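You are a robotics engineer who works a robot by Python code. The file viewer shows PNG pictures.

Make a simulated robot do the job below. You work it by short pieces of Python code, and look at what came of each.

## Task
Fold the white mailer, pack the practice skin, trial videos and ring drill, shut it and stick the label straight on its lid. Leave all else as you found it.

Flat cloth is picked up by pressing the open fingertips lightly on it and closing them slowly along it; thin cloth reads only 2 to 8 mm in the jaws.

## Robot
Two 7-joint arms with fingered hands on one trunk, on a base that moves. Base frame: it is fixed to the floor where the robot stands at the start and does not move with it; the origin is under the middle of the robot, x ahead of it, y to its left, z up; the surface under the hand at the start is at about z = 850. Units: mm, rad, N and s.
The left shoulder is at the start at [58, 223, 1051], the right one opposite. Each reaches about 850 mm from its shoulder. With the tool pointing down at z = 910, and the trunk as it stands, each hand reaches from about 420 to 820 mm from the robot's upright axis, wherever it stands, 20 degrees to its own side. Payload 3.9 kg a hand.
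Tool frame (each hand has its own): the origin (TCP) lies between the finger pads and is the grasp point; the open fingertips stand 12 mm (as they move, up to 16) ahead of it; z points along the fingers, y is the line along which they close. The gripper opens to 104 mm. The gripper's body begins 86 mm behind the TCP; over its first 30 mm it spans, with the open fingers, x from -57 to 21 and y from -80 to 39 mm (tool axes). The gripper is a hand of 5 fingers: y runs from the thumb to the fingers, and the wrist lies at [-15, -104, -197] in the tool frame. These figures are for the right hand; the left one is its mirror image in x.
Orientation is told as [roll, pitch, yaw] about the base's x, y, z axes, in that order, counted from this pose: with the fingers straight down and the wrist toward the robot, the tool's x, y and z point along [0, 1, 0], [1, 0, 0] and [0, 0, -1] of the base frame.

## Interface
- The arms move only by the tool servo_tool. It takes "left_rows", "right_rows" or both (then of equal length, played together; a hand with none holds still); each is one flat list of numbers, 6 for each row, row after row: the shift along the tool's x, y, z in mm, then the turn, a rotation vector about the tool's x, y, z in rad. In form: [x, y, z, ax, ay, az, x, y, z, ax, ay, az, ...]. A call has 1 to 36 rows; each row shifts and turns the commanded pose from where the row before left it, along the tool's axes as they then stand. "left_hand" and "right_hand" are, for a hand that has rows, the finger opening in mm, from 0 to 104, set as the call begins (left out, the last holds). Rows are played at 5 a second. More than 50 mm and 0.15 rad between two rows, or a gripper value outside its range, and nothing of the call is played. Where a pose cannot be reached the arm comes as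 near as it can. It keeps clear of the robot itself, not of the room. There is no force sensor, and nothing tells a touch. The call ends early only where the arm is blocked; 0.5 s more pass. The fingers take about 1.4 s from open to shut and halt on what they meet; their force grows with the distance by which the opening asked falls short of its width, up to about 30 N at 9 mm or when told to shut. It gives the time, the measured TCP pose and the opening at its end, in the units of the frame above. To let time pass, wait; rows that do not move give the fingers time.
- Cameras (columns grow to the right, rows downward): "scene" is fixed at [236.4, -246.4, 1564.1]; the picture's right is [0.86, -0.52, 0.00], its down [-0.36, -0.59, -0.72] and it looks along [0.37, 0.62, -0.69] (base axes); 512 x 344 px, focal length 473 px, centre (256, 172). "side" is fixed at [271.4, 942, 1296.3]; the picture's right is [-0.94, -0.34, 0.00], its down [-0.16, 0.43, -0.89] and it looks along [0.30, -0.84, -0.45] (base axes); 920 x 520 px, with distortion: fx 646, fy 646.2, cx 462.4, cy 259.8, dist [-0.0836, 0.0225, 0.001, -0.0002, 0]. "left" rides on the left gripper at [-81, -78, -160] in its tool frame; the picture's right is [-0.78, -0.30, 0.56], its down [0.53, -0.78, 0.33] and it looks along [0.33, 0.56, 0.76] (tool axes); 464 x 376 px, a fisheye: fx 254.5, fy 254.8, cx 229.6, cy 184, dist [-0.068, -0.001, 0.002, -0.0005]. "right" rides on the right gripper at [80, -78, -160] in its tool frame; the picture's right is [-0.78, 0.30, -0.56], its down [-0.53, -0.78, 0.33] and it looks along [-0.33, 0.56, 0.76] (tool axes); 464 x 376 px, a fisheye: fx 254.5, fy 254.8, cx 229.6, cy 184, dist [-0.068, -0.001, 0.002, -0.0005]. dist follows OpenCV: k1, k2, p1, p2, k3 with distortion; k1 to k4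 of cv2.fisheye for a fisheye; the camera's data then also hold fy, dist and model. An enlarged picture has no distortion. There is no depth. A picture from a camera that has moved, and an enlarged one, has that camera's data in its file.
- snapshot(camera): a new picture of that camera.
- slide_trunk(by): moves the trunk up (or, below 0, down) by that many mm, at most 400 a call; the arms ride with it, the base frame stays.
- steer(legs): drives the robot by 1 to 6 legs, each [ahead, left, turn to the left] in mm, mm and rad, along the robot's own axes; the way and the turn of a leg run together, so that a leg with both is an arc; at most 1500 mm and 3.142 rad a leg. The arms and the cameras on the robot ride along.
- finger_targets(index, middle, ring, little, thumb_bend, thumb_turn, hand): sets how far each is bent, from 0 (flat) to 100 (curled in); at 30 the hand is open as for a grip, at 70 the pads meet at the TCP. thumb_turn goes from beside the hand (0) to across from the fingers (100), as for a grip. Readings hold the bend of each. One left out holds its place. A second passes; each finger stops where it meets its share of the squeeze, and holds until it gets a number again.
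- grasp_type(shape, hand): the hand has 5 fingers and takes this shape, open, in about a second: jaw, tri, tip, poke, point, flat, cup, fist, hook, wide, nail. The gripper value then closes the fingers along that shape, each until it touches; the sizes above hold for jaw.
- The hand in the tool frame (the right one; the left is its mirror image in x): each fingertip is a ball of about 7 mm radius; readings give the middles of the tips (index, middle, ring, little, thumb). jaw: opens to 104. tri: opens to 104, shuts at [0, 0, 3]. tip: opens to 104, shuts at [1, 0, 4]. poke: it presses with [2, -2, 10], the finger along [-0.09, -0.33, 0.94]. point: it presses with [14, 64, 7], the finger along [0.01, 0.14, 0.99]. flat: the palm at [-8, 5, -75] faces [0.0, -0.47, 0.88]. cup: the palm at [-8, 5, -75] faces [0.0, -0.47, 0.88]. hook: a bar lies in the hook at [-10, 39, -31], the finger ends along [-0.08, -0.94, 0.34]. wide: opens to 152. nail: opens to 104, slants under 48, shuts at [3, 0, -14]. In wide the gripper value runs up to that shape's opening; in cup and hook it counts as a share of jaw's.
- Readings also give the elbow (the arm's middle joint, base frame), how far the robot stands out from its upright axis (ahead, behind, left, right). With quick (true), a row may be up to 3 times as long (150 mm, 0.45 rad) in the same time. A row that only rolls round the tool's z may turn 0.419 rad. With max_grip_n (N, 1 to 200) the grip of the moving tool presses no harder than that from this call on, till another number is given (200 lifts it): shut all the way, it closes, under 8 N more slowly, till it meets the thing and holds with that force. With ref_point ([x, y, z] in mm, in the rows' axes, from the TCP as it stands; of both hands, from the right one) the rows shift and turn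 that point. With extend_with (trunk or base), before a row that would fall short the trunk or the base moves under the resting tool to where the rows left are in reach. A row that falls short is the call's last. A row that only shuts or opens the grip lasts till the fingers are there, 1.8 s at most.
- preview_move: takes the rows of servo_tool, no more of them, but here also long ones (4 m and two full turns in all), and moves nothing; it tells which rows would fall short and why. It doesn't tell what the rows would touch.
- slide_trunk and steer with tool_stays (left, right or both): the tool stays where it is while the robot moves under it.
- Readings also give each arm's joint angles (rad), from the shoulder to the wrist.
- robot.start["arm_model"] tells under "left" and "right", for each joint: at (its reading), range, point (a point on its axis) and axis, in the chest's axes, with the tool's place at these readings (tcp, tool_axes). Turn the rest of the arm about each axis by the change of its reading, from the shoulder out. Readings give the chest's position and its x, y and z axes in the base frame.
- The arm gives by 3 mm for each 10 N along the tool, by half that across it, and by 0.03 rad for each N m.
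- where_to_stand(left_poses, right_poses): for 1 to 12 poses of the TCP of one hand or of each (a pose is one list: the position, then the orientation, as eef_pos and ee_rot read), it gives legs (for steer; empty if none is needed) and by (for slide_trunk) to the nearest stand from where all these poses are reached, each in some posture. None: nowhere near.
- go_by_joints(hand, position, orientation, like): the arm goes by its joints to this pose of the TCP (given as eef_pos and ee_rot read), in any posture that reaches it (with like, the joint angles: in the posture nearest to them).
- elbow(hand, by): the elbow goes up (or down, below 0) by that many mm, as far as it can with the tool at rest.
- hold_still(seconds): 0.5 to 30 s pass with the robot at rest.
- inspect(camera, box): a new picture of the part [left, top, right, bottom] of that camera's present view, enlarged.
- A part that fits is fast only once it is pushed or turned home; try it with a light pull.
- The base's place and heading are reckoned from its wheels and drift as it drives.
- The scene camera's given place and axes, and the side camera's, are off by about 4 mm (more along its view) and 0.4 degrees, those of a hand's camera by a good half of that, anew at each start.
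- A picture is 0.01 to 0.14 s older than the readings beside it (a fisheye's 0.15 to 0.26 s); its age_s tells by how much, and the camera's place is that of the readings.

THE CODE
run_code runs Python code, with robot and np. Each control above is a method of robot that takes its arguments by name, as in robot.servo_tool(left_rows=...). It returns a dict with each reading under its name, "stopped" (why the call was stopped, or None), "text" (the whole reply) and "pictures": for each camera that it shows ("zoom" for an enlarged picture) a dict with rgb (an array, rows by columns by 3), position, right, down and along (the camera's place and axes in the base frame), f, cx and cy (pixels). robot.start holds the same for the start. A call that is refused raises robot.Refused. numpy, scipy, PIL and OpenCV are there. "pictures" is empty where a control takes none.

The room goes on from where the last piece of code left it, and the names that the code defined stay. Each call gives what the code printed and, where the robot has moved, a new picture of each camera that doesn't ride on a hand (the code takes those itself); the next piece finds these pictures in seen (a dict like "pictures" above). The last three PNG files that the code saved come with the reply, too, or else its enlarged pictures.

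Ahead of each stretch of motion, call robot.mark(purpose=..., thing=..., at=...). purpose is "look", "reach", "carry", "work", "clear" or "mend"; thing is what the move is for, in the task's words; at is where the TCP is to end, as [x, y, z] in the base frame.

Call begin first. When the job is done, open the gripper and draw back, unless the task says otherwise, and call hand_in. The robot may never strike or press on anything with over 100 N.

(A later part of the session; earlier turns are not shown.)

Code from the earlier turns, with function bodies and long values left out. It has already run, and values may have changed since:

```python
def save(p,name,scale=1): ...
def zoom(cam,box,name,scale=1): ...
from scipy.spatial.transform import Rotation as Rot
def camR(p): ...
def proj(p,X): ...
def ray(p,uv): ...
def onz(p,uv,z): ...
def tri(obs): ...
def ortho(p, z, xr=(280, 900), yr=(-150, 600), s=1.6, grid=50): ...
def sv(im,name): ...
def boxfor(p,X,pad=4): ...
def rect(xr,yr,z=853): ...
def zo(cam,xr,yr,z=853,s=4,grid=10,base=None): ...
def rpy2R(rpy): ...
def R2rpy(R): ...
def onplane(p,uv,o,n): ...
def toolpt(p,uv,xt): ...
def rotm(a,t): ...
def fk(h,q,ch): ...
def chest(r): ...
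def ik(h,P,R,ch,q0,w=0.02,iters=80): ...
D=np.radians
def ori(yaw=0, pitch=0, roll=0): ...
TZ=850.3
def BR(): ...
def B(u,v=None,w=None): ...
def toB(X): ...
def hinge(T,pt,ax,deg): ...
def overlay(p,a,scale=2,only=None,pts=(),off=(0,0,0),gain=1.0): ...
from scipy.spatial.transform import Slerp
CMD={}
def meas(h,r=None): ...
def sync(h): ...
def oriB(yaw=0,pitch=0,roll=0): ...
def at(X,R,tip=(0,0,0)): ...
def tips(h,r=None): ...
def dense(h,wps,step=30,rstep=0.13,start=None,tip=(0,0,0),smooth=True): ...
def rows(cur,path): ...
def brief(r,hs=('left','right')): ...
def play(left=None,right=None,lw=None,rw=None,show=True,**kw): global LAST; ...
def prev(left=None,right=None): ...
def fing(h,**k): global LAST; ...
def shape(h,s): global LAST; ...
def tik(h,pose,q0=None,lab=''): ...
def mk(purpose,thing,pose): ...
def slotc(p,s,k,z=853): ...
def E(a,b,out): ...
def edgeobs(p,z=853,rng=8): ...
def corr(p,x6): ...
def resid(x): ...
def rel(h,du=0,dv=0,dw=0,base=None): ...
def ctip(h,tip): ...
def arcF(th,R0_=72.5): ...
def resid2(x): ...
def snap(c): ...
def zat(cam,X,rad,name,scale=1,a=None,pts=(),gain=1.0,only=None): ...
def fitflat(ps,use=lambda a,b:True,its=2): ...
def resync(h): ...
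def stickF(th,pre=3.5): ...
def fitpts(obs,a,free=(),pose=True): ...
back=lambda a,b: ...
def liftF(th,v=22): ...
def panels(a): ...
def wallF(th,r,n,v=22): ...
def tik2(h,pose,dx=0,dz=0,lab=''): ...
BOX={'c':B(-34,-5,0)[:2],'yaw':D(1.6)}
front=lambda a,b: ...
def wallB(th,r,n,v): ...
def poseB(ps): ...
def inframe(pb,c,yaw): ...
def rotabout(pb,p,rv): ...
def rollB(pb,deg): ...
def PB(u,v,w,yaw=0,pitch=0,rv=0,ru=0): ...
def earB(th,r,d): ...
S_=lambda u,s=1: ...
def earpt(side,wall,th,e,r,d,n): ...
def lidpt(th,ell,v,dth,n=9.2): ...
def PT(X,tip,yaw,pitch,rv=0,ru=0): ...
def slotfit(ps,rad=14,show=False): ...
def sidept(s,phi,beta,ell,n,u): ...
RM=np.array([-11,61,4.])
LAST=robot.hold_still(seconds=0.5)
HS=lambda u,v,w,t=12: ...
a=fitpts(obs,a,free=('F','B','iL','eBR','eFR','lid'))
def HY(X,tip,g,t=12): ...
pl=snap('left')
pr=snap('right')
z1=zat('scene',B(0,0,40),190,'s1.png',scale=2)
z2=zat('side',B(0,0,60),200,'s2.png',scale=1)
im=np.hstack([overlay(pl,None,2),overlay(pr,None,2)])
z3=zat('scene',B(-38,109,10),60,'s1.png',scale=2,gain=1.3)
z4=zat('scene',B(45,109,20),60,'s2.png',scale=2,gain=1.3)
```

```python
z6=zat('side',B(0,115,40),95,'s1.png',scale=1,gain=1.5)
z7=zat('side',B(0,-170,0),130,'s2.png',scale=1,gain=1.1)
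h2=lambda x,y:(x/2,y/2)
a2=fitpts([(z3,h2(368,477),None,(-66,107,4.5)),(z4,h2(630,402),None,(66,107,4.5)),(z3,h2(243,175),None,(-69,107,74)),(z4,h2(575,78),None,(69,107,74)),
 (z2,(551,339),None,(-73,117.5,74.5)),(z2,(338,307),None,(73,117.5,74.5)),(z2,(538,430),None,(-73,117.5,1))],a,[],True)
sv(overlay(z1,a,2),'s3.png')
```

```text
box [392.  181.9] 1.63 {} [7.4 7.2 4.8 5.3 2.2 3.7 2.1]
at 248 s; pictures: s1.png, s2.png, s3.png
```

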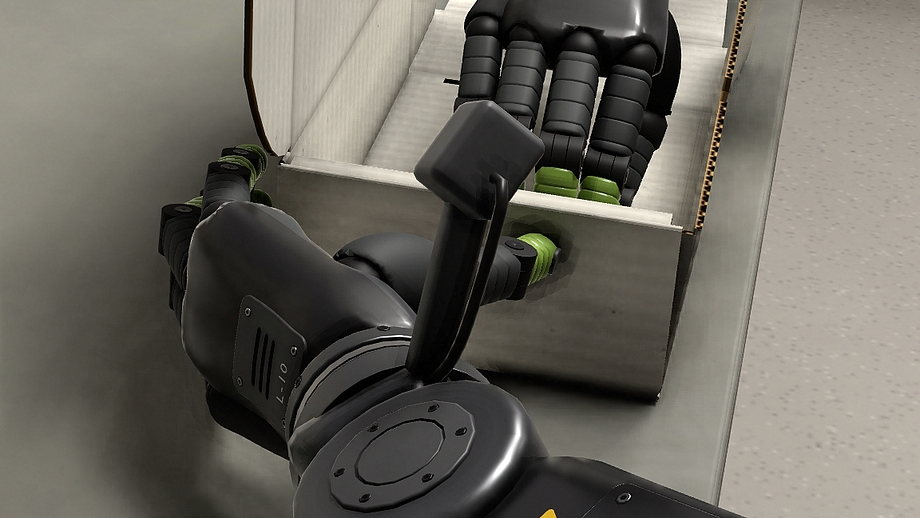

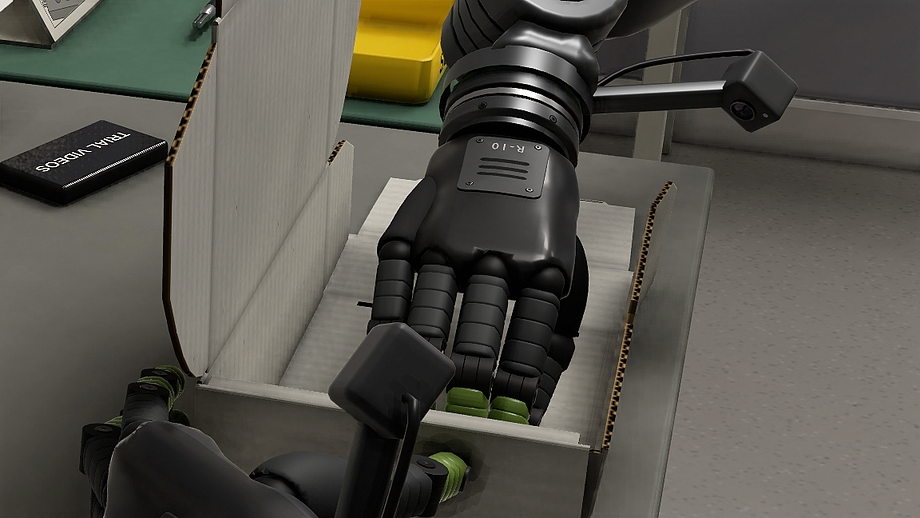

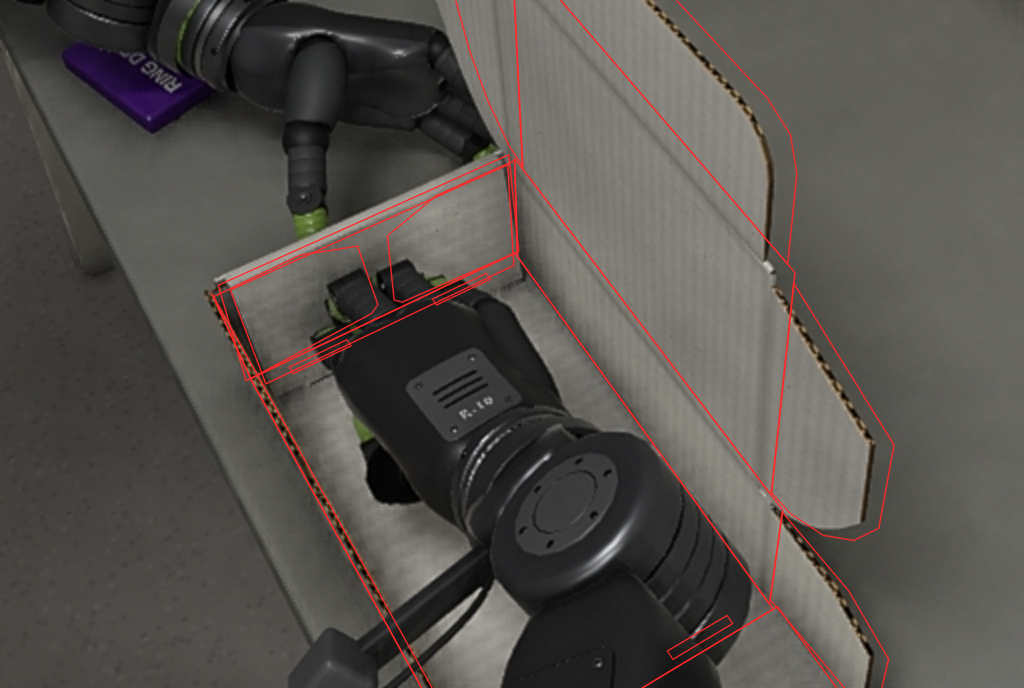

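```python
print('front top',tri([(z3,h2(207,160)),(z6,(682,227)),(pl,h2(625,698))]))
print('back top',tri([(z4,h2(575,52)),(z6,(280,163)),(pl,h2(447,352))]))
print('front bottom',tri([(z6,(657,402)),(pl,h2(478,724))]))
print('front wall TL',tri([(z3,h2(183,192)),(z6,(696,232))]))
for nm,p,uv,z in [('footF',z3,h2(368,477),TZ+4.5),('footB',z4,h2(630,402),TZ+4.5),('cornerB',z4,h2(642,390),TZ+2.5),('slot',z3,h2(465,443),TZ+2.5),('RslotB',z7,(358,303),TZ+2.5),('Rcorner',z7,(350,234),TZ+2.5),('Rin',z7,(388,178),TZ+2.5),('RinF',z7,(635,206),TZ+2.5),('RoutF',z7,(636,270),TZ+2.5)]:
    X=onz(p,uv,z); print(nm,np.round(X,1),toB(np.ravel(X)).round(1))
print(tips('left').round(1)); print(tips('right').round(1))
```

```text
front top (array([314.7 , 300.16, 923.98]), [1.1, 0.8, 1.9])
back top (array([459.88, 303.26, 923.16]), [0.5, 0.6, 1.1])
front bottom (array([316.17, 296.98, 848.36]), [0.5, 0.5])
front wall TL (array([310.54, 297.28, 921.37]), [0.3, 0.3])
footF [[323.6 278.  854.8]] [-65.6  97.9   4.5]
footB [[454.8 281.9 854.8]] [65.7 98.2  4.5]
cornerB [[458.5 284.7 852.8]] [ 69.5 100.9   2.5]
slot [[341.  277.4 852.8]] [-48.3  96.9   2.5]
RslotB [[447.9  78.6 852.8]] [  53.  -104.9    2.5]
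Rcorner [[470.3   2.3 852.8]] [  73.2 -181.8    2.5]
Rin [[468.  -76.7 852.8]] [  68.6 -260.7    2.5]
RinF [[335.6 -85.1 852.8]] [ -63.9 -265.3    2.5]
RoutF [[325.9  -5.2 852.8]] [ -71.4 -185.1    2.5]
[[472.9 286.2 911.9]
 [475.4 290.  896.4]
 [475.6 297.7 880.2]
 [478.  318.5 869.5]
 [363.9 307.  905.2]]
[[347.7 270.4 877.5]
 [369.8 268.9 873.1]
 [381.9 272.8 881.7]
 [398.7 264.2 898.5]
 [354.6 228.5 875.1]]
at 248 s; pictures: none, as the robot has not moved
```

```python
BOX['c']=np.array([391.,183.]); BOX['yaw']=D(1.8)
brief(LAST)
pR=rel('right',0,12,0); pL=rel('left',0,-2,0)
mk('work','white mailer: press left inner wall out',pR)
r=play(left=dense('left',[pL],step=1)+[pL]*2,right=dense('right',[pR],step=4)+[pR]*1)
print(toB(tips('left')).round(1)); print(toB(tips('right')).round(1))
z3=zat('scene',B(0,109,25),95,'s1.png',scale=2,gain=1.3)
z6=zat('side',B(0,115,40),95,'s2.png',scale=1,gain=1.5)
```

```text
t 246.8 stopped None
  left box [ 33.3 115.8  57.3] rpy [-77.8   0.   -8.5] meas-cmd [ 2.8  4.6 -1.1] [ 0.2 -0.  -0.2] w 93.1 bend [33.0, 34.0, 33.0, 34.0, 36.0, 98.0] q [ 0.83  0.91 -1.29  1.59 -0.1   0.39  2.54]
  right box [-30.7  35.2   7.9] rpy [ -0.8 -23.9  93.9] meas-cmd [ 2.7 -5.7  2.6] [ 1.  -0.7 -0.2] w 27.2 bend [31.0, 34.0, 31.0, 30.0, 97.0, 83.0] q [ 1.14  0.63 -1.51  1.59  2.2  -0.67 -1.26]
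t 249.0 stopped None
  left box [ 34.  117.5  57. ] rpy [-77.7   0.3  -9.1] meas-cmd [ 3.5  8.3 -1.4] [ 0.3  0.2 -0.8] w 92.7 bend [32.0, 34.0, 33.0, 34.0, 37.0, 98.0] q [ 0.84  0.9  -1.31  1.58 -0.1   0.4   2.55]
  right box [-30.5  48.1   4.5] rpy [ -0.6 -23.5  93.8] meas-cmd [ 2.9 -4.8 -0.8] [ 0.5 -0.5 -0.2] w 28.3 bend [30.0, 31.0, 30.0, 30.0, 97.0, 83.0] q [ 1.14  0.6  -1.53  1.58  2.18 -0.65 -1.23]
[[ 87.  102.3  61.6]
 [ 88.3 105.5  45.5]
 [ 88.7 113.2  29.3]
 [ 91.9 133.9  18.7]
 [-21.1 126.2  57.8]]
[[-37.6 102.7  25.1]
 [-21.8 103.7  24.4]
 [ -5.2 103.   28.3]
 [ 10.6  94.2  44.4]
 [-34.7  59.6  21.3]]
at 249 s; pictures: scene, side, s1.png, s2.png
```

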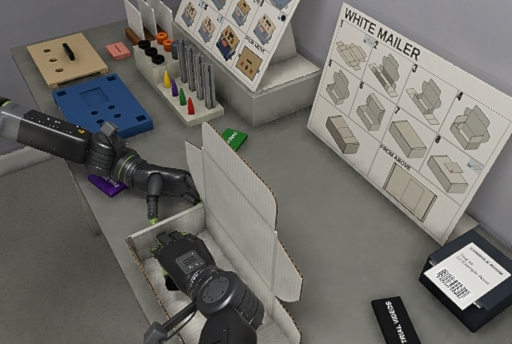

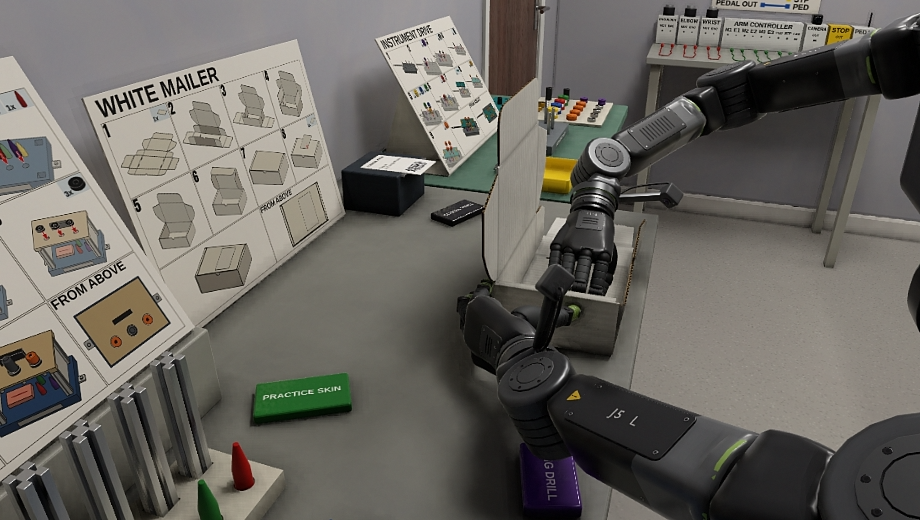

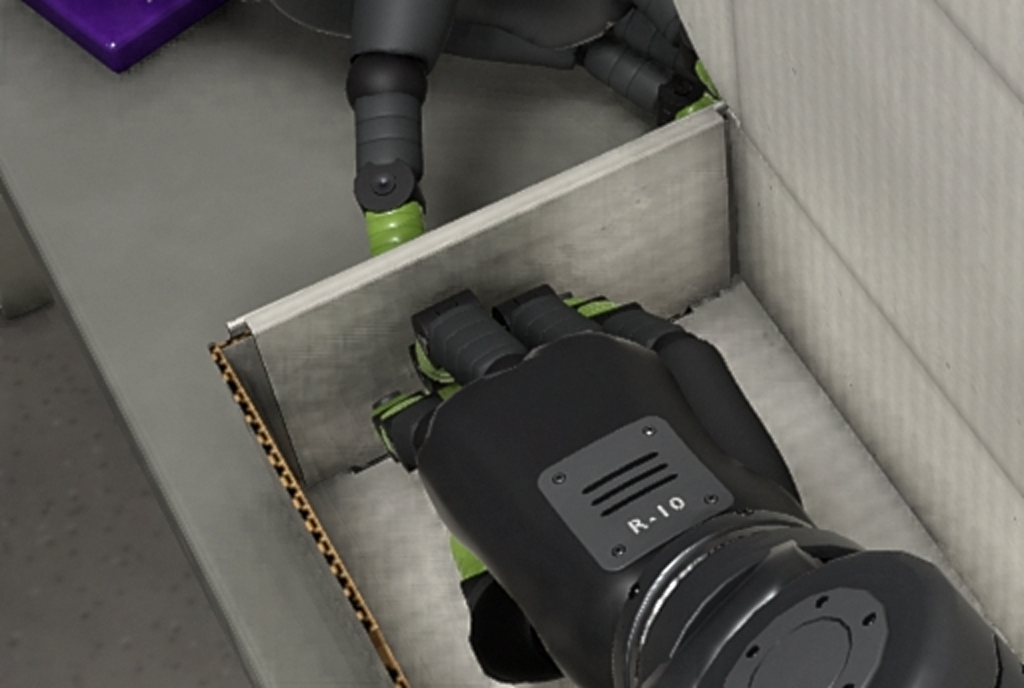

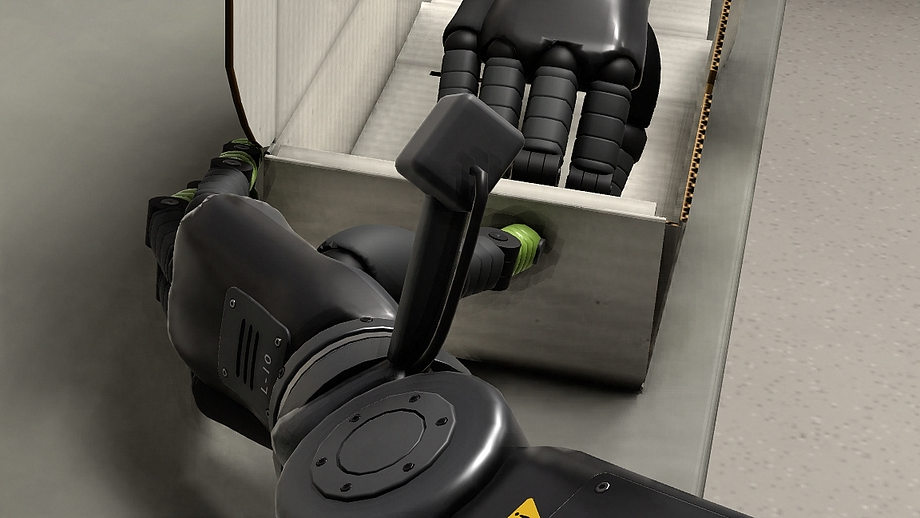

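```python
z3=zat('scene',B(-55,111,30),55,'s1.png',scale=2,gain=1.4)
z4=zat('scene',B(55,111,35),55,'s2.png',scale=2,gain=1.4)
z6=zat('side',B(-60,115,70),45,'s3.png',scale=1,gain=1.4)
```

```text
at 249 s; pictures: s1.png, s2.png, s3.png
```

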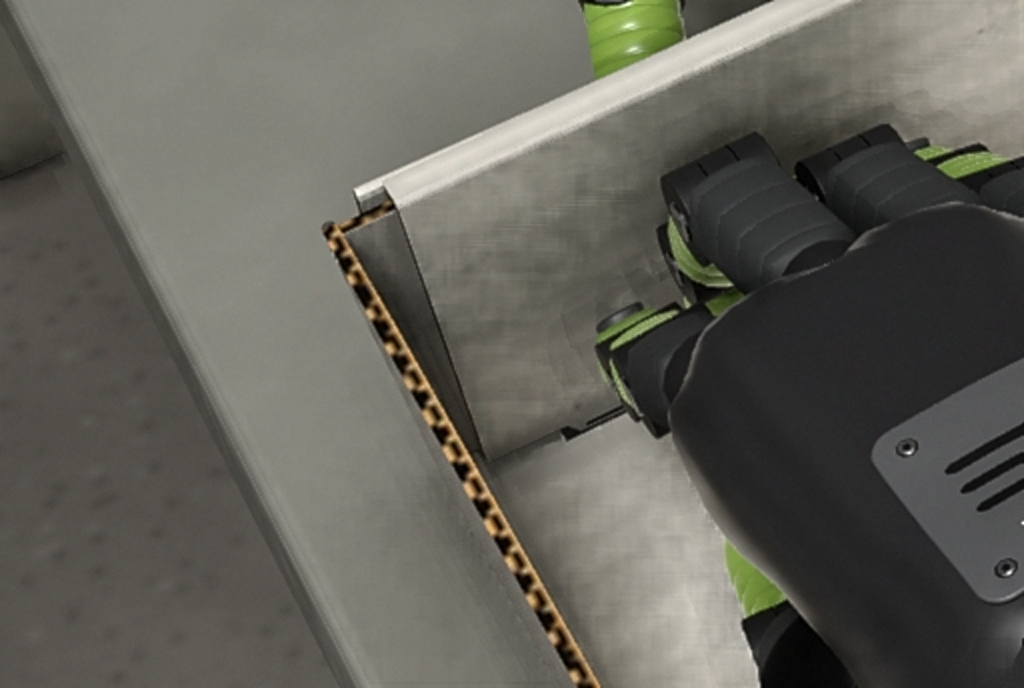

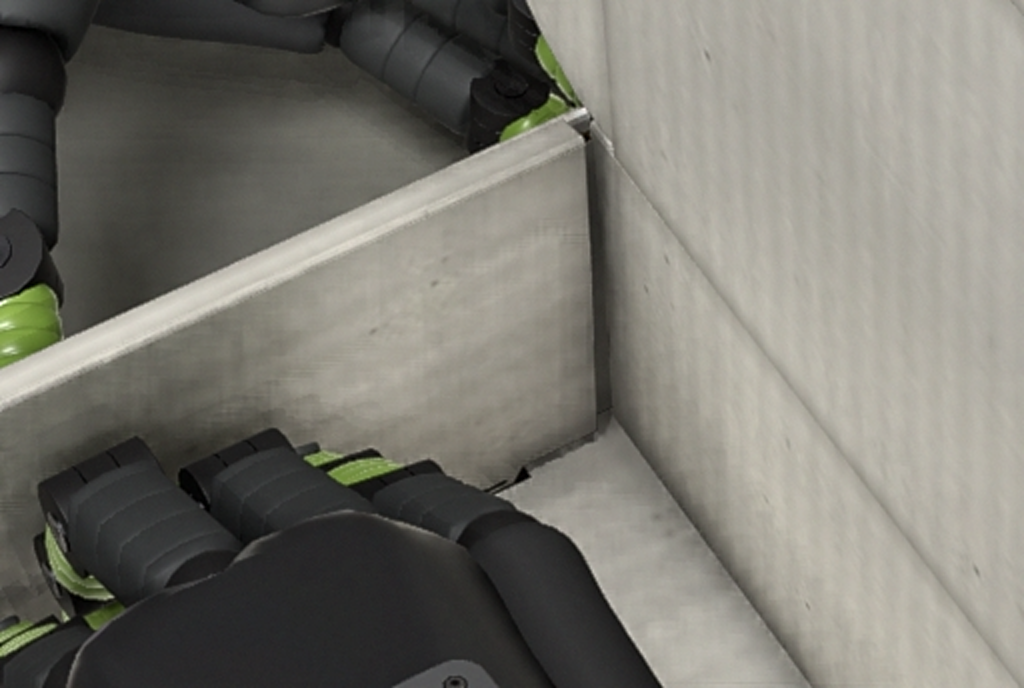

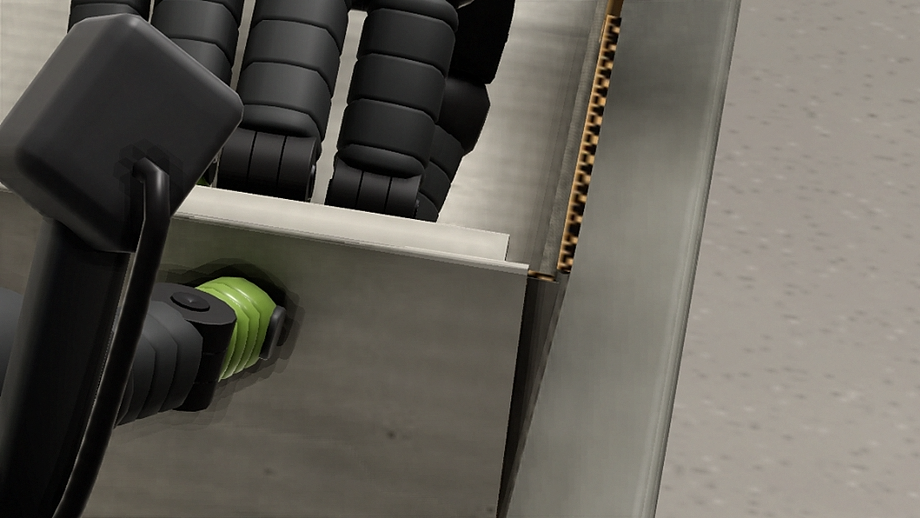

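```python
pR=rel('right',0,-32,18); pL=rel('left',3,24,0)
mk('clear','white mailer: left wall',pR)
r=play(left=dense('left',[rel('left',0,11,0),pL],step=12),right=dense('right',[rel('right',0,-11,0),pR],step=14))
print(toB(tips('left')).round(1)); print(toB(tips('right')).round(1))
z3=zat('scene',B(0,109,25),95,'s1.png',scale=2,gain=1.3)
z6=zat('side',B(0,115,40),95,'s2.png',scale=1,gain=1.5)
```

```text
t 250.2 stopped None
  left box [ 35.9 132.9  58.1] rpy [-78.1   0.1  -7.8] meas-cmd [ 2.4 -0.3 -0.3] [-0.1  0.1  0.4] w 94.7 bend [32.0, 34.0, 33.0, 34.0, 35.0, 97.0] q [ 0.82  0.93 -1.28  1.58 -0.09  0.41  2.54]
  right box [-32.7  22.4  24.3] rpy [ -0.5 -23.1  93.9] meas-cmd [0.6 1.6 1. ] [ 0.1 -0.5 -0. ] w 29.7 bend [30.0, 30.0, 30.0, 31.0, 98.0, 83.0] q [ 1.19  0.68 -1.53  1.63  2.21 -0.68 -1.23]
[[ 89.2 118.9  62.9]
 [ 90.4 122.   46.8]
 [ 90.8 129.6  30.5]
 [ 93.5 150.3  19.8]
 [-19.8 139.6  57.7]]
[[-39.9  77.7  45.1]
 [-23.2  78.5  43.7]
 [ -7.5  77.6  47.7]
 [  8.3  68.9  63.8]
 [-36.5  33.7  38.8]]
at 250 s; pictures: scene, side, s1.png, s2.png
```

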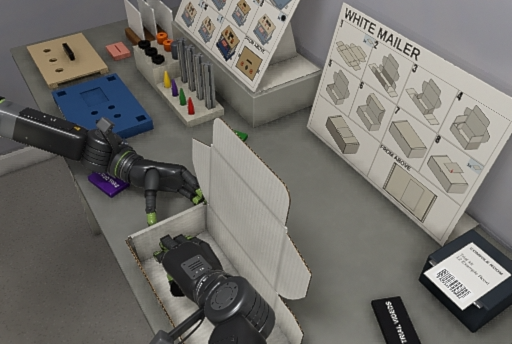

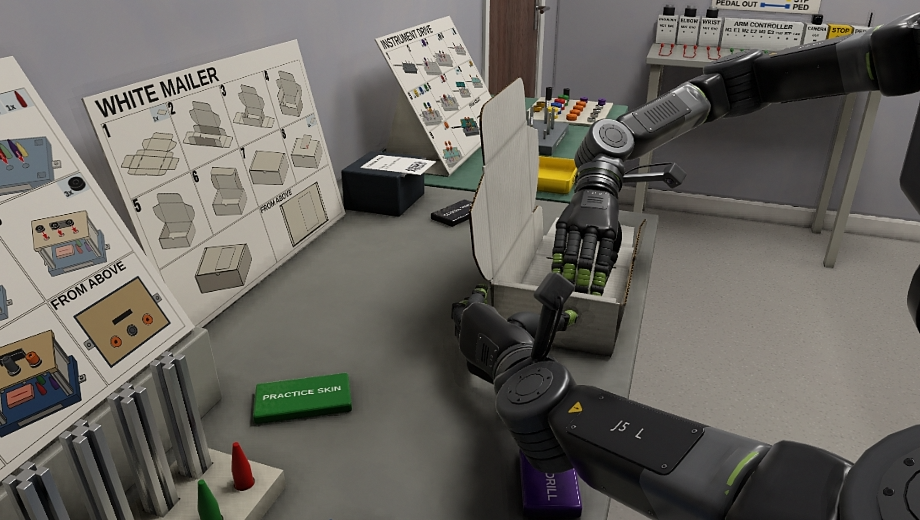

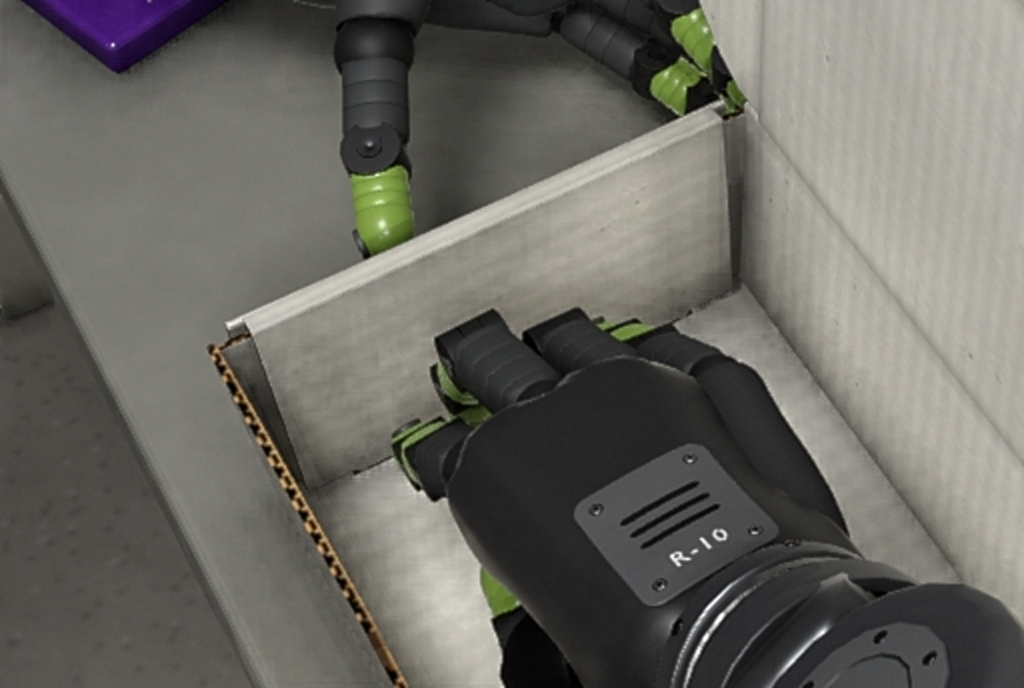

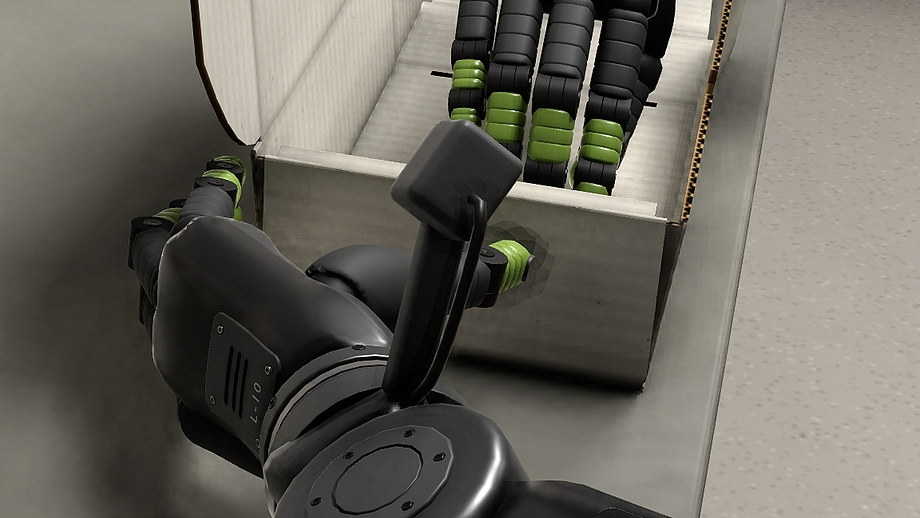

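```python
a.update(B=85,F=85,iL=180)
def HR(X,tip,g,t=20):
    Rm=BR()@Rot.from_euler('z',D(g)).as_matrix()@Rot.from_rotvec([D(90-t),0,0]).as_matrix()@ori(0,0,0); return at(B(X),Rm,tip)
print(PB(0,0,0,-90,5)[1].round(2))
for lab,p in [('pre',HR((0,-225,60),(0,0,0),10,25)),('in',HR((0,-155,52),(0,0,0),0,25)),('deep',HR((0,-80,52),(0,0,0),0,25))]: tik2('right',p,lab=lab)
for lab,p in [('pinch',PB(-12,113,48,-90,5)),('above',PB(-12,113,105,-90,5)),('tilt',PB(-12,130,48,-90,23))]: tik2('left',p,lab=lab)
for lab,p in [('under',PT((-15,-240,85),RM,90,55)),('vert',PT((-15,-125,118),RM,90,35)),('fork',PB(-15,-113,30,90,0))]: tik2('right',p,lab=lab)
zs=zat('side',[450,-200,850],170,'s1.png')
zc=zat('scene',[420,-60,850],200,'s2.png',scale=2)
```

```text
[[ 1.    0.03  0.  ]
 [ 0.03 -1.   -0.09]
 [ 0.    0.09 -1.  ]]
pre right ok 0.89 [ 0.26  0.77 -0.12  1.5   1.92 -1.12  0.02] el [  31. -241.  964.] wr [ 334. -244.  980.]
in right ok 0.74 [ 0.2   0.89 -0.38  1.78  1.81 -0.61  0.28] el [  13. -263.  983.] wr [ 297. -160.  972.]
deep right ok 0.65 [ 0.66  1.01 -1.09  1.87  1.67 -0.19  0.61] el [  75. -282. 1042.] wr [295. -85. 972.]
pinch left ok 0.67 [ 1.36  0.78 -1.57  1.72 -1.25  0.86  2.33] el [ 197.  649. 1132.] wr [ 387.  417. 1086.]
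above left ok 0.62 [ 1.52  0.8  -1.61  1.77 -1.16  0.9   2.38] el [ 199.  654. 1170.] wr [ 387.  417. 1143.]
tilt left ok 0.86 [ 1.12  0.9  -1.37  1.66 -0.89  0.82  1.87] el [ 154.  676. 1092.] wr [ 385.  486. 1039.]
under right ok 0.11 [ 0.64  0.7  -0.34  0.77  2.32 -1.9  -1.77] el [ 119. -219.  990.] wr [ 396. -317.  915.]
vert right ok 0.56 [ 0.58  0.8  -0.43  1.47  2.13 -1.44 -1.35] el [  96. -244. 1000.] wr [ 392. -193. 1038.]
fork right ok 0.85 [ 1.11  0.81 -1.23  1.66  1.74 -1.15 -0.91] el [ 173. -237. 1082.] wr [ 398.  -34. 1078.]
at 250 s; pictures: s1.png, s2.png
```

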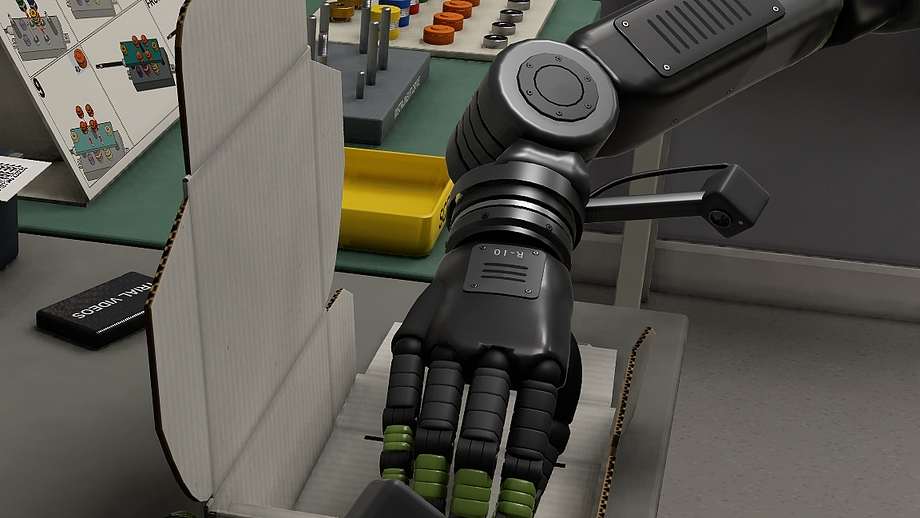

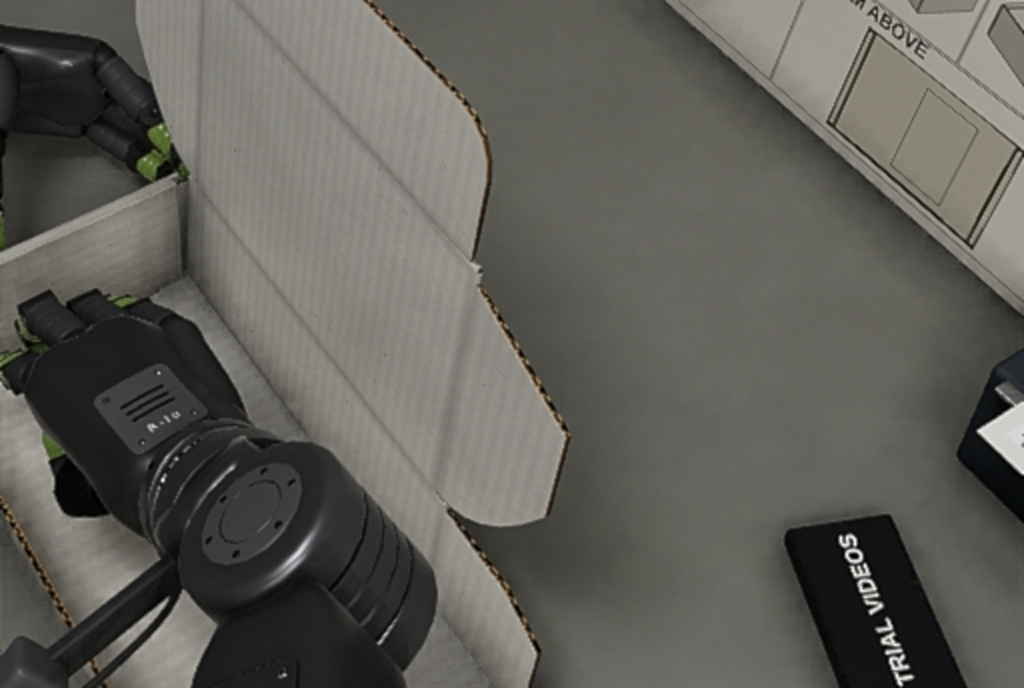

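```python
for nm,uv,z in [('bin foot',(425,257),TZ),('bin top near',(432,218),TZ+35),('bin top far',(445,158),TZ+35),('green edge',(440,281),TZ),('green edge2',(100,243),TZ),('green front',(595,20),TZ),('grey corner',(688,315),TZ),('grey edge',(0,262),TZ),('block',(388,148),TZ),('leg top',(655,138),TZ-30)]:
    print(nm,np.round(onz(zs,uv,z),0))
```

```text
bin foot [[ 473. -200.  850.]]
bin top near [[ 467. -180.  885.]]
bin top far [[ 483. -305.  885.]]
green edge [[ 455. -161.  850.]]
green edge2 [[ 685. -150.  850.]]
green front [[ 448. -885.  850.]]
grey corner [[ 301. -159.  850.]]
grey edge [[735. -94. 850.]]
block [[ 548. -421.  850.]]
leg top [[ 361. -618.  820.]]
at 250 s; pictures: none, as the robot has not moved
```

```python
def mixR(R1,R2,f): return Slerp([0,1],Rot.from_matrix(np.array([R1,R2])))(f).as_matrix()
def stretch(path,n):
    if len(path)>=n: return path
    return path+[path[-1]]*(n-len(path))
Lp=PB(-12,114,48,-90,5); La=PB(-12,114,104,-90,5); R1=CMD['left'][1]
wl=[(B(25,180,75),mixR(R1,Lp[1],.08)),(B(-5,165,120),mixR(R1,Lp[1],.55)),La,Lp]
Rp=HR((0,-228,62),(0,0,0),10,25); R2=CMD['right'][1]
wr=[(B(-32,0,85),mixR(R2,Rp[1],.04)),(B(-30,-110,120),mixR(R2,Rp[1],.45)),(B(-14,-200,98),mixR(R2,Rp[1],.85)),Rp]
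l=dense('left',wl,step=28,rstep=.14); rr=dense('right',wr,step=30,rstep=.14); print(len(l),len(rr))
prev(l,rr)
```

```text
17 15
every row is in reach
left fingertips at the last pose, as now bent (base frame): [[373.0, 240.0, 898.0], [390.0, 240.0, 898.0], [407.0, 241.0, 902.0], [422.0, 244.0, 920.0], [375.0, 350.0, 890.0]]
right fingertips at the last pose, as now bent (base frame): [[455.0, -27.0, 918.0], [456.0, -33.0, 902.0], [458.0, -43.0, 889.0], [461.0, -67.0, 883.0], [415.0, -47.0, 920.0]]
at 250 s; pictures: scene, side
```

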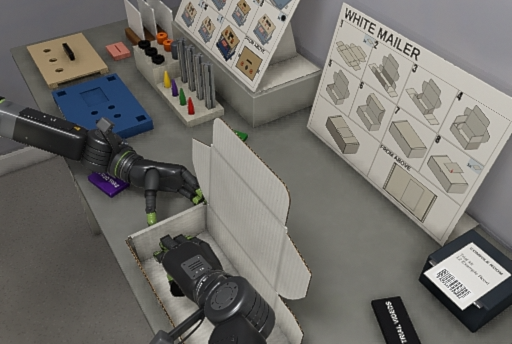

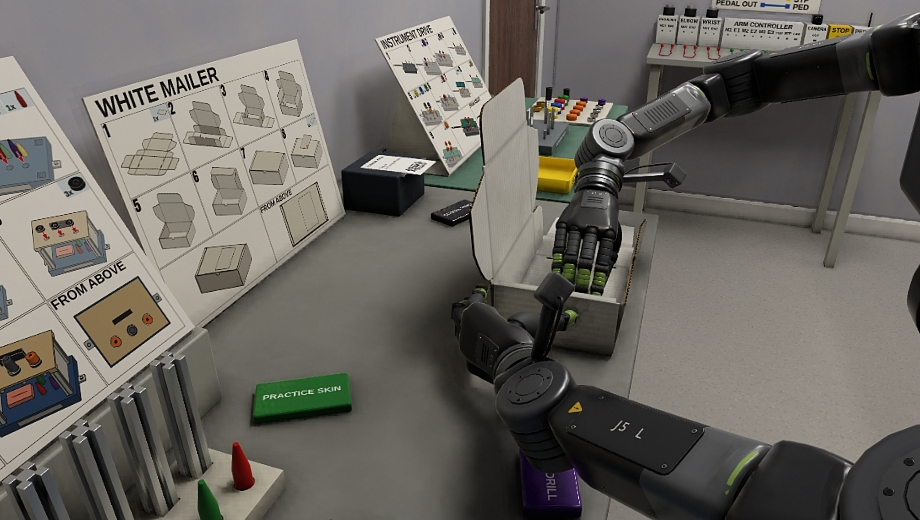

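```python
l=dense('left',wl[:3],step=28,rstep=.14)
mk('reach','white mailer: left wall and right ears',Rp)
r=play(left=l,right=rr)
shape('right','wide')
print(toB(tips('right')).round(1))
z1=zat('scene',B(0,-40,40),200,'s1.png',scale=2,a=a)
z2=zat('side',B(0,-60,40),130,'s2.png',scale=1)
pr=snap('right'); sv(overlay(pr,a,2),'s3.png')
```

```text
t 254.6 stopped None
  left box [-10.1 112.3 102.5] rpy [  0.2  -5.1 -87.8] meas-cmd [ 1.9 -1.7 -1.5] [-0.1 -0.2  0.4] w 94.7 bend [32.0, 34.0, 33.0, 34.0, 35.0, 98.0] q [ 1.49  0.81 -1.57  1.77 -1.19  0.91  2.4 ]
  right box [  -1.2 -226.8   63.9] rpy [64.7 -0.3 11.9] meas-cmd [-1.2  1.2  1.9] [-0.2 -0.4  0.1] w 29.4 bend [30.0, 30.0, 30.0, 31.0, 97.0, 83.0] q [ 0.6   1.14 -0.88  1.5   2.57 -0.78 -0.32]
right [15.0, 17.0, 16.0, 2.0, 0.0, 83.0] [[6.0, 82.7, -14.0], [-10.9, 81.2, -11.6], [-27.0, 79.2, -13.9], [-45.4, 74.8, -35.2], [1.4, -81.0, -11.9]] None
[[  81.8 -222.    75.8]
 [  81.3 -227.2   59.5]
 [  81.  -236.3   45.9]
 [  81.5 -263.8   38.3]
 [ -79.3 -250.8   69.7]]
at 256 s; pictures: scene, side, s1.png, s2.png, s3.png
```

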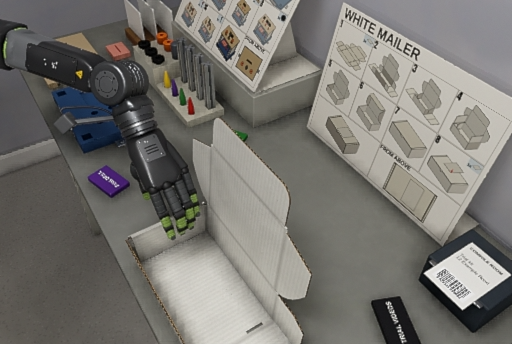

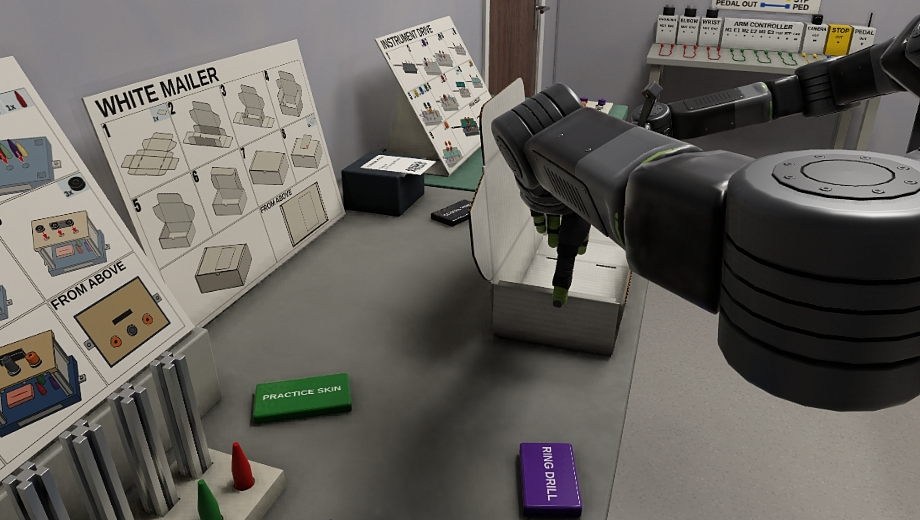

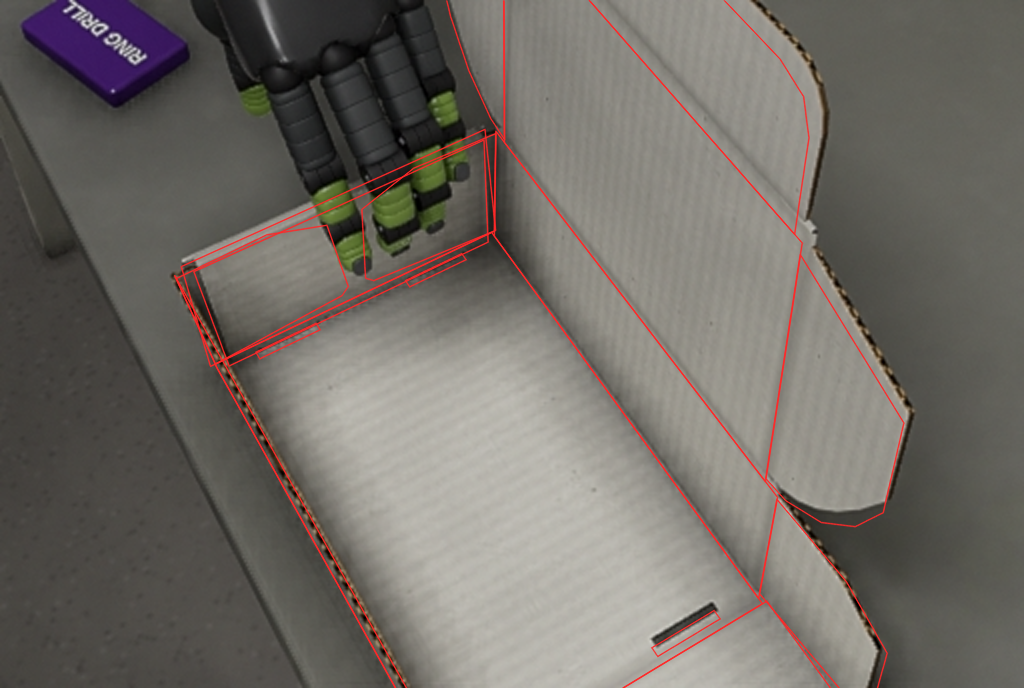

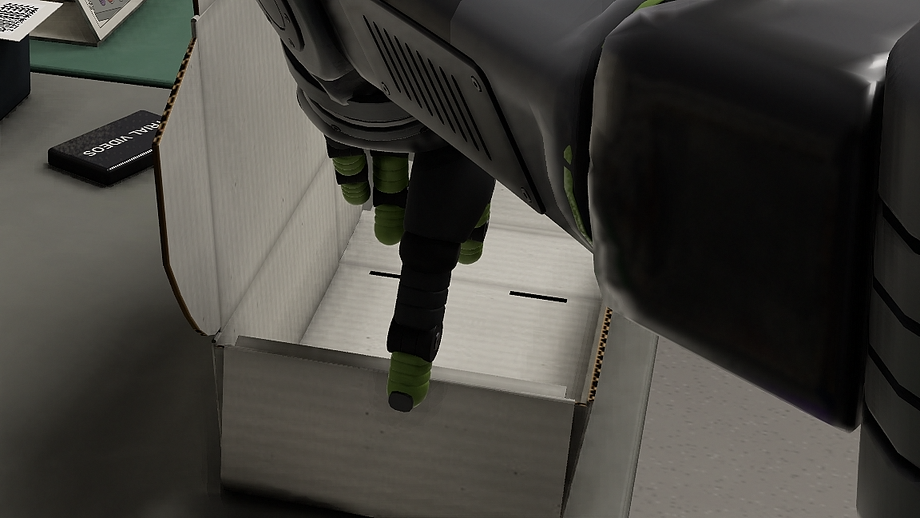

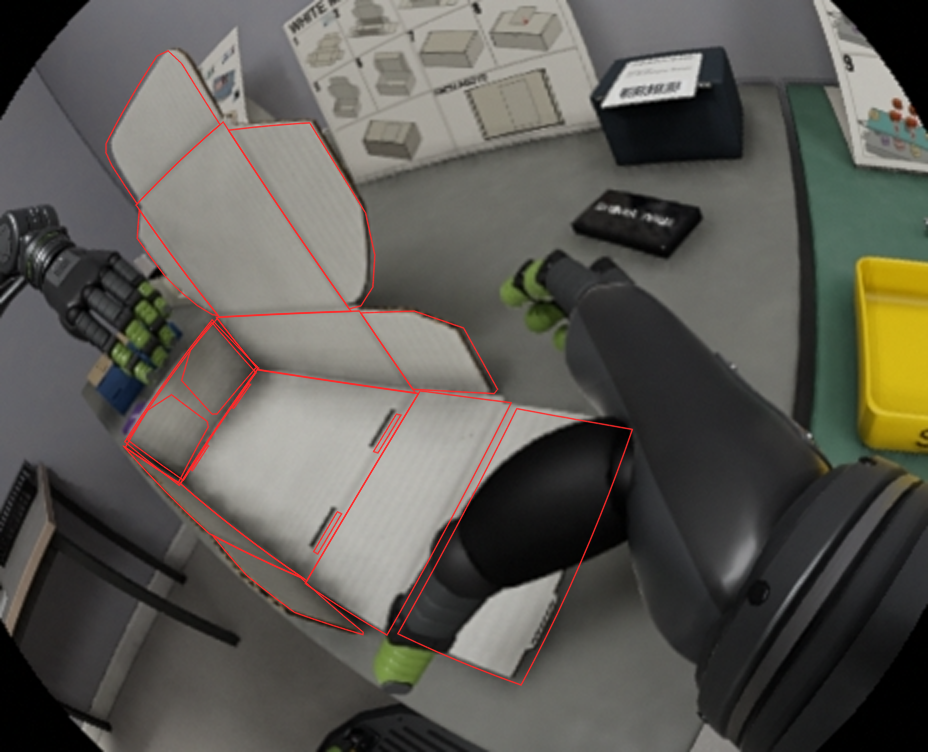

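```python
z7=zat('right',B(0,-109,0),110,None)
slotfit([z1,z2,z7,pr])
Lp=PB(-12,113,47,-90,5)
mk('reach','white mailer: hold left wall',Lp)
l=dense('left',[Lp],step=19)
r=play(left=l+[Lp]*4,lw=0,max_grip_n=200)
print(toB(tips('left')).round(1))
z1=zat('scene',B(0,-40,40),200,None); z7=zat('right',B(0,-130,20),130,None)
slotfit([z1,z7]); sv(overlay(z1,a,2),'s1.png'); sv(overlay(z7,a,2),'s2.png')
```

```text
box [391.1 188.4] 2.74 [(38, 109), (-38, -109), (38, -109), (-38, -109), (38, -109), (-38, -109)] [3.4 3.3 0.8 1.8 1.8 2.5]
t 257.7 stopped None
  left box [-10.9 112.4  46.6] rpy [  0.   -4.9 -87.1] meas-cmd [ 1.1 -0.6 -0.4] [0.1 0.  0.2] w 56.1 bend [32.0, 58.0, 59.0, 53.0, 52.0, 100.0] q [ 1.38  0.8  -1.61  1.74 -1.24  0.83  2.33]
[[-17.   56.2  47.9]
 [  0.4  89.2  44.2]
 [ 15.5  90.7  49.2]
 [ 32.4  81.3  61. ]
 [-11.3 141.2  40.3]]
box [387.2 192.3] 4.23 [(38, 109), (38, -109), (38, -109), (-38, -109)] [6.9 7.4 1.4 1.9]
at 259 s; pictures: scene, side, s1.png, s2.png
```

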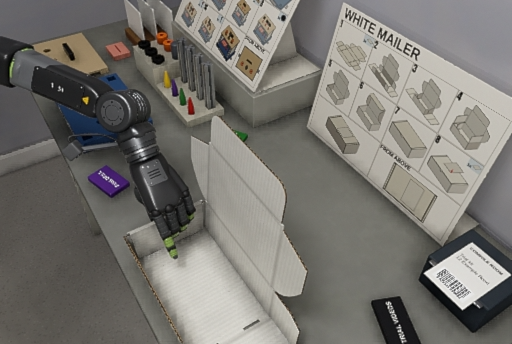

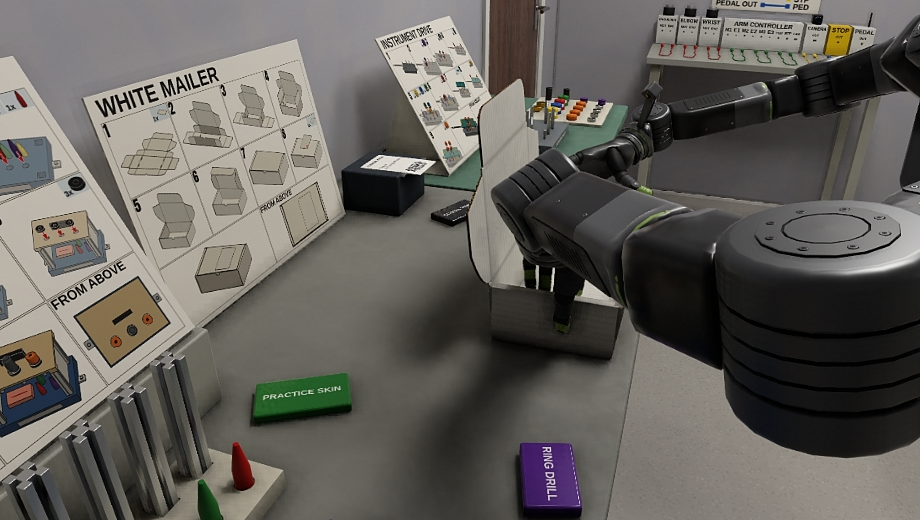

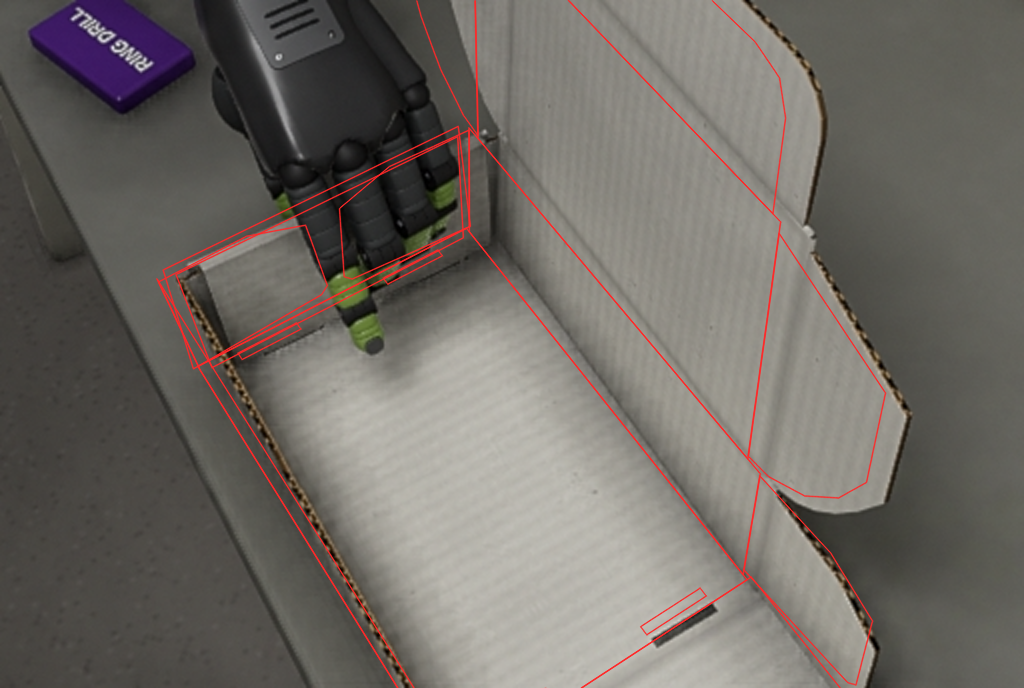

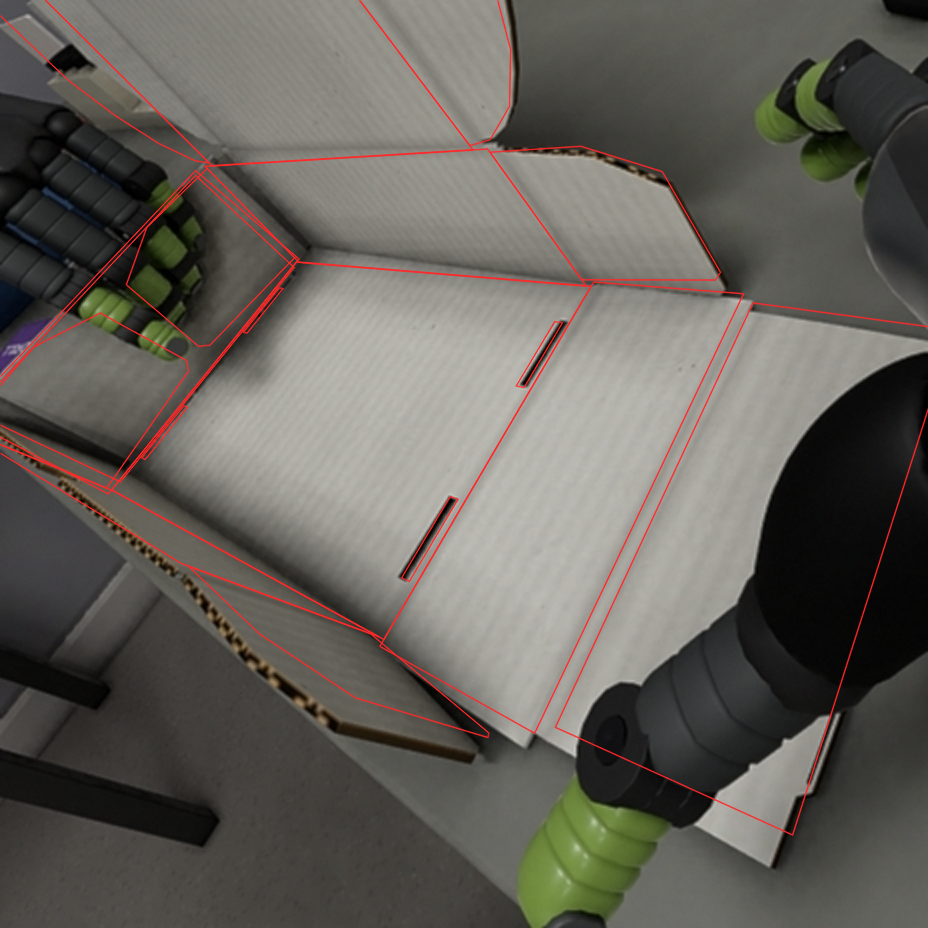

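```python
print(LAST['text'][:700])
s=robot.snapshot(camera='left'); print([k for k in s.keys()]); print(s['text'][:900])
pl=snap('left'); sv(overlay(pl,None,2),'s1.png')
z=zat('scene',B(0,105,60),80,'s2.png',scale=2,gain=1.5)
z=zat('right',B(0,105,60),90,'s3.png',scale=2,gain=1.5)
```

```text
t: 257.7
left_eef_pos: [374.8, 300.1, 896.9]
left_ee_rot: [0.0, -0.086, -1.52]
left_width: 56.1
left_shape: jaw
left_bend: [32.0, 58.0, 59.0, 53.0, 52.0, 100.0]
left_fingertips: [[-6.3, 56.1, 3.5], [11.2, 22.9, 4.4], [26.3, 21.9, -0.7], [43.2, 32.3, -11.7], [-0.3, -29.2, 3.8]]
left_joint angles: [1.384, 0.801, -1.607, 1.735, -1.241, 0.826, 2.334]
left_elbow: [193.9, 652.2, 1137.0]
right_eef_pos: [396.8, -43.5, 914.1]
right_ee_rot: [1.131, -0.006, 0.208]
right_width: 151.5
right_shape: wide
right_bend: [14.0, 16.0, 13.0, 0.0, 0.0, 100.0]
right_fingertips: [[6.0, 82.7, -14.0], [-10.8, 83.0, -12.7], [-27.2, 84.2, -17.0], [-45.9, 78.1, -38.0], [-0.1, -83.2, -14.8]]
right_joint angles: [0.602, 1.
['stopped', 'text', 'taken', 'pictures']
taken
at 259 s; pictures: s1.png, s2.png, s3.png
```

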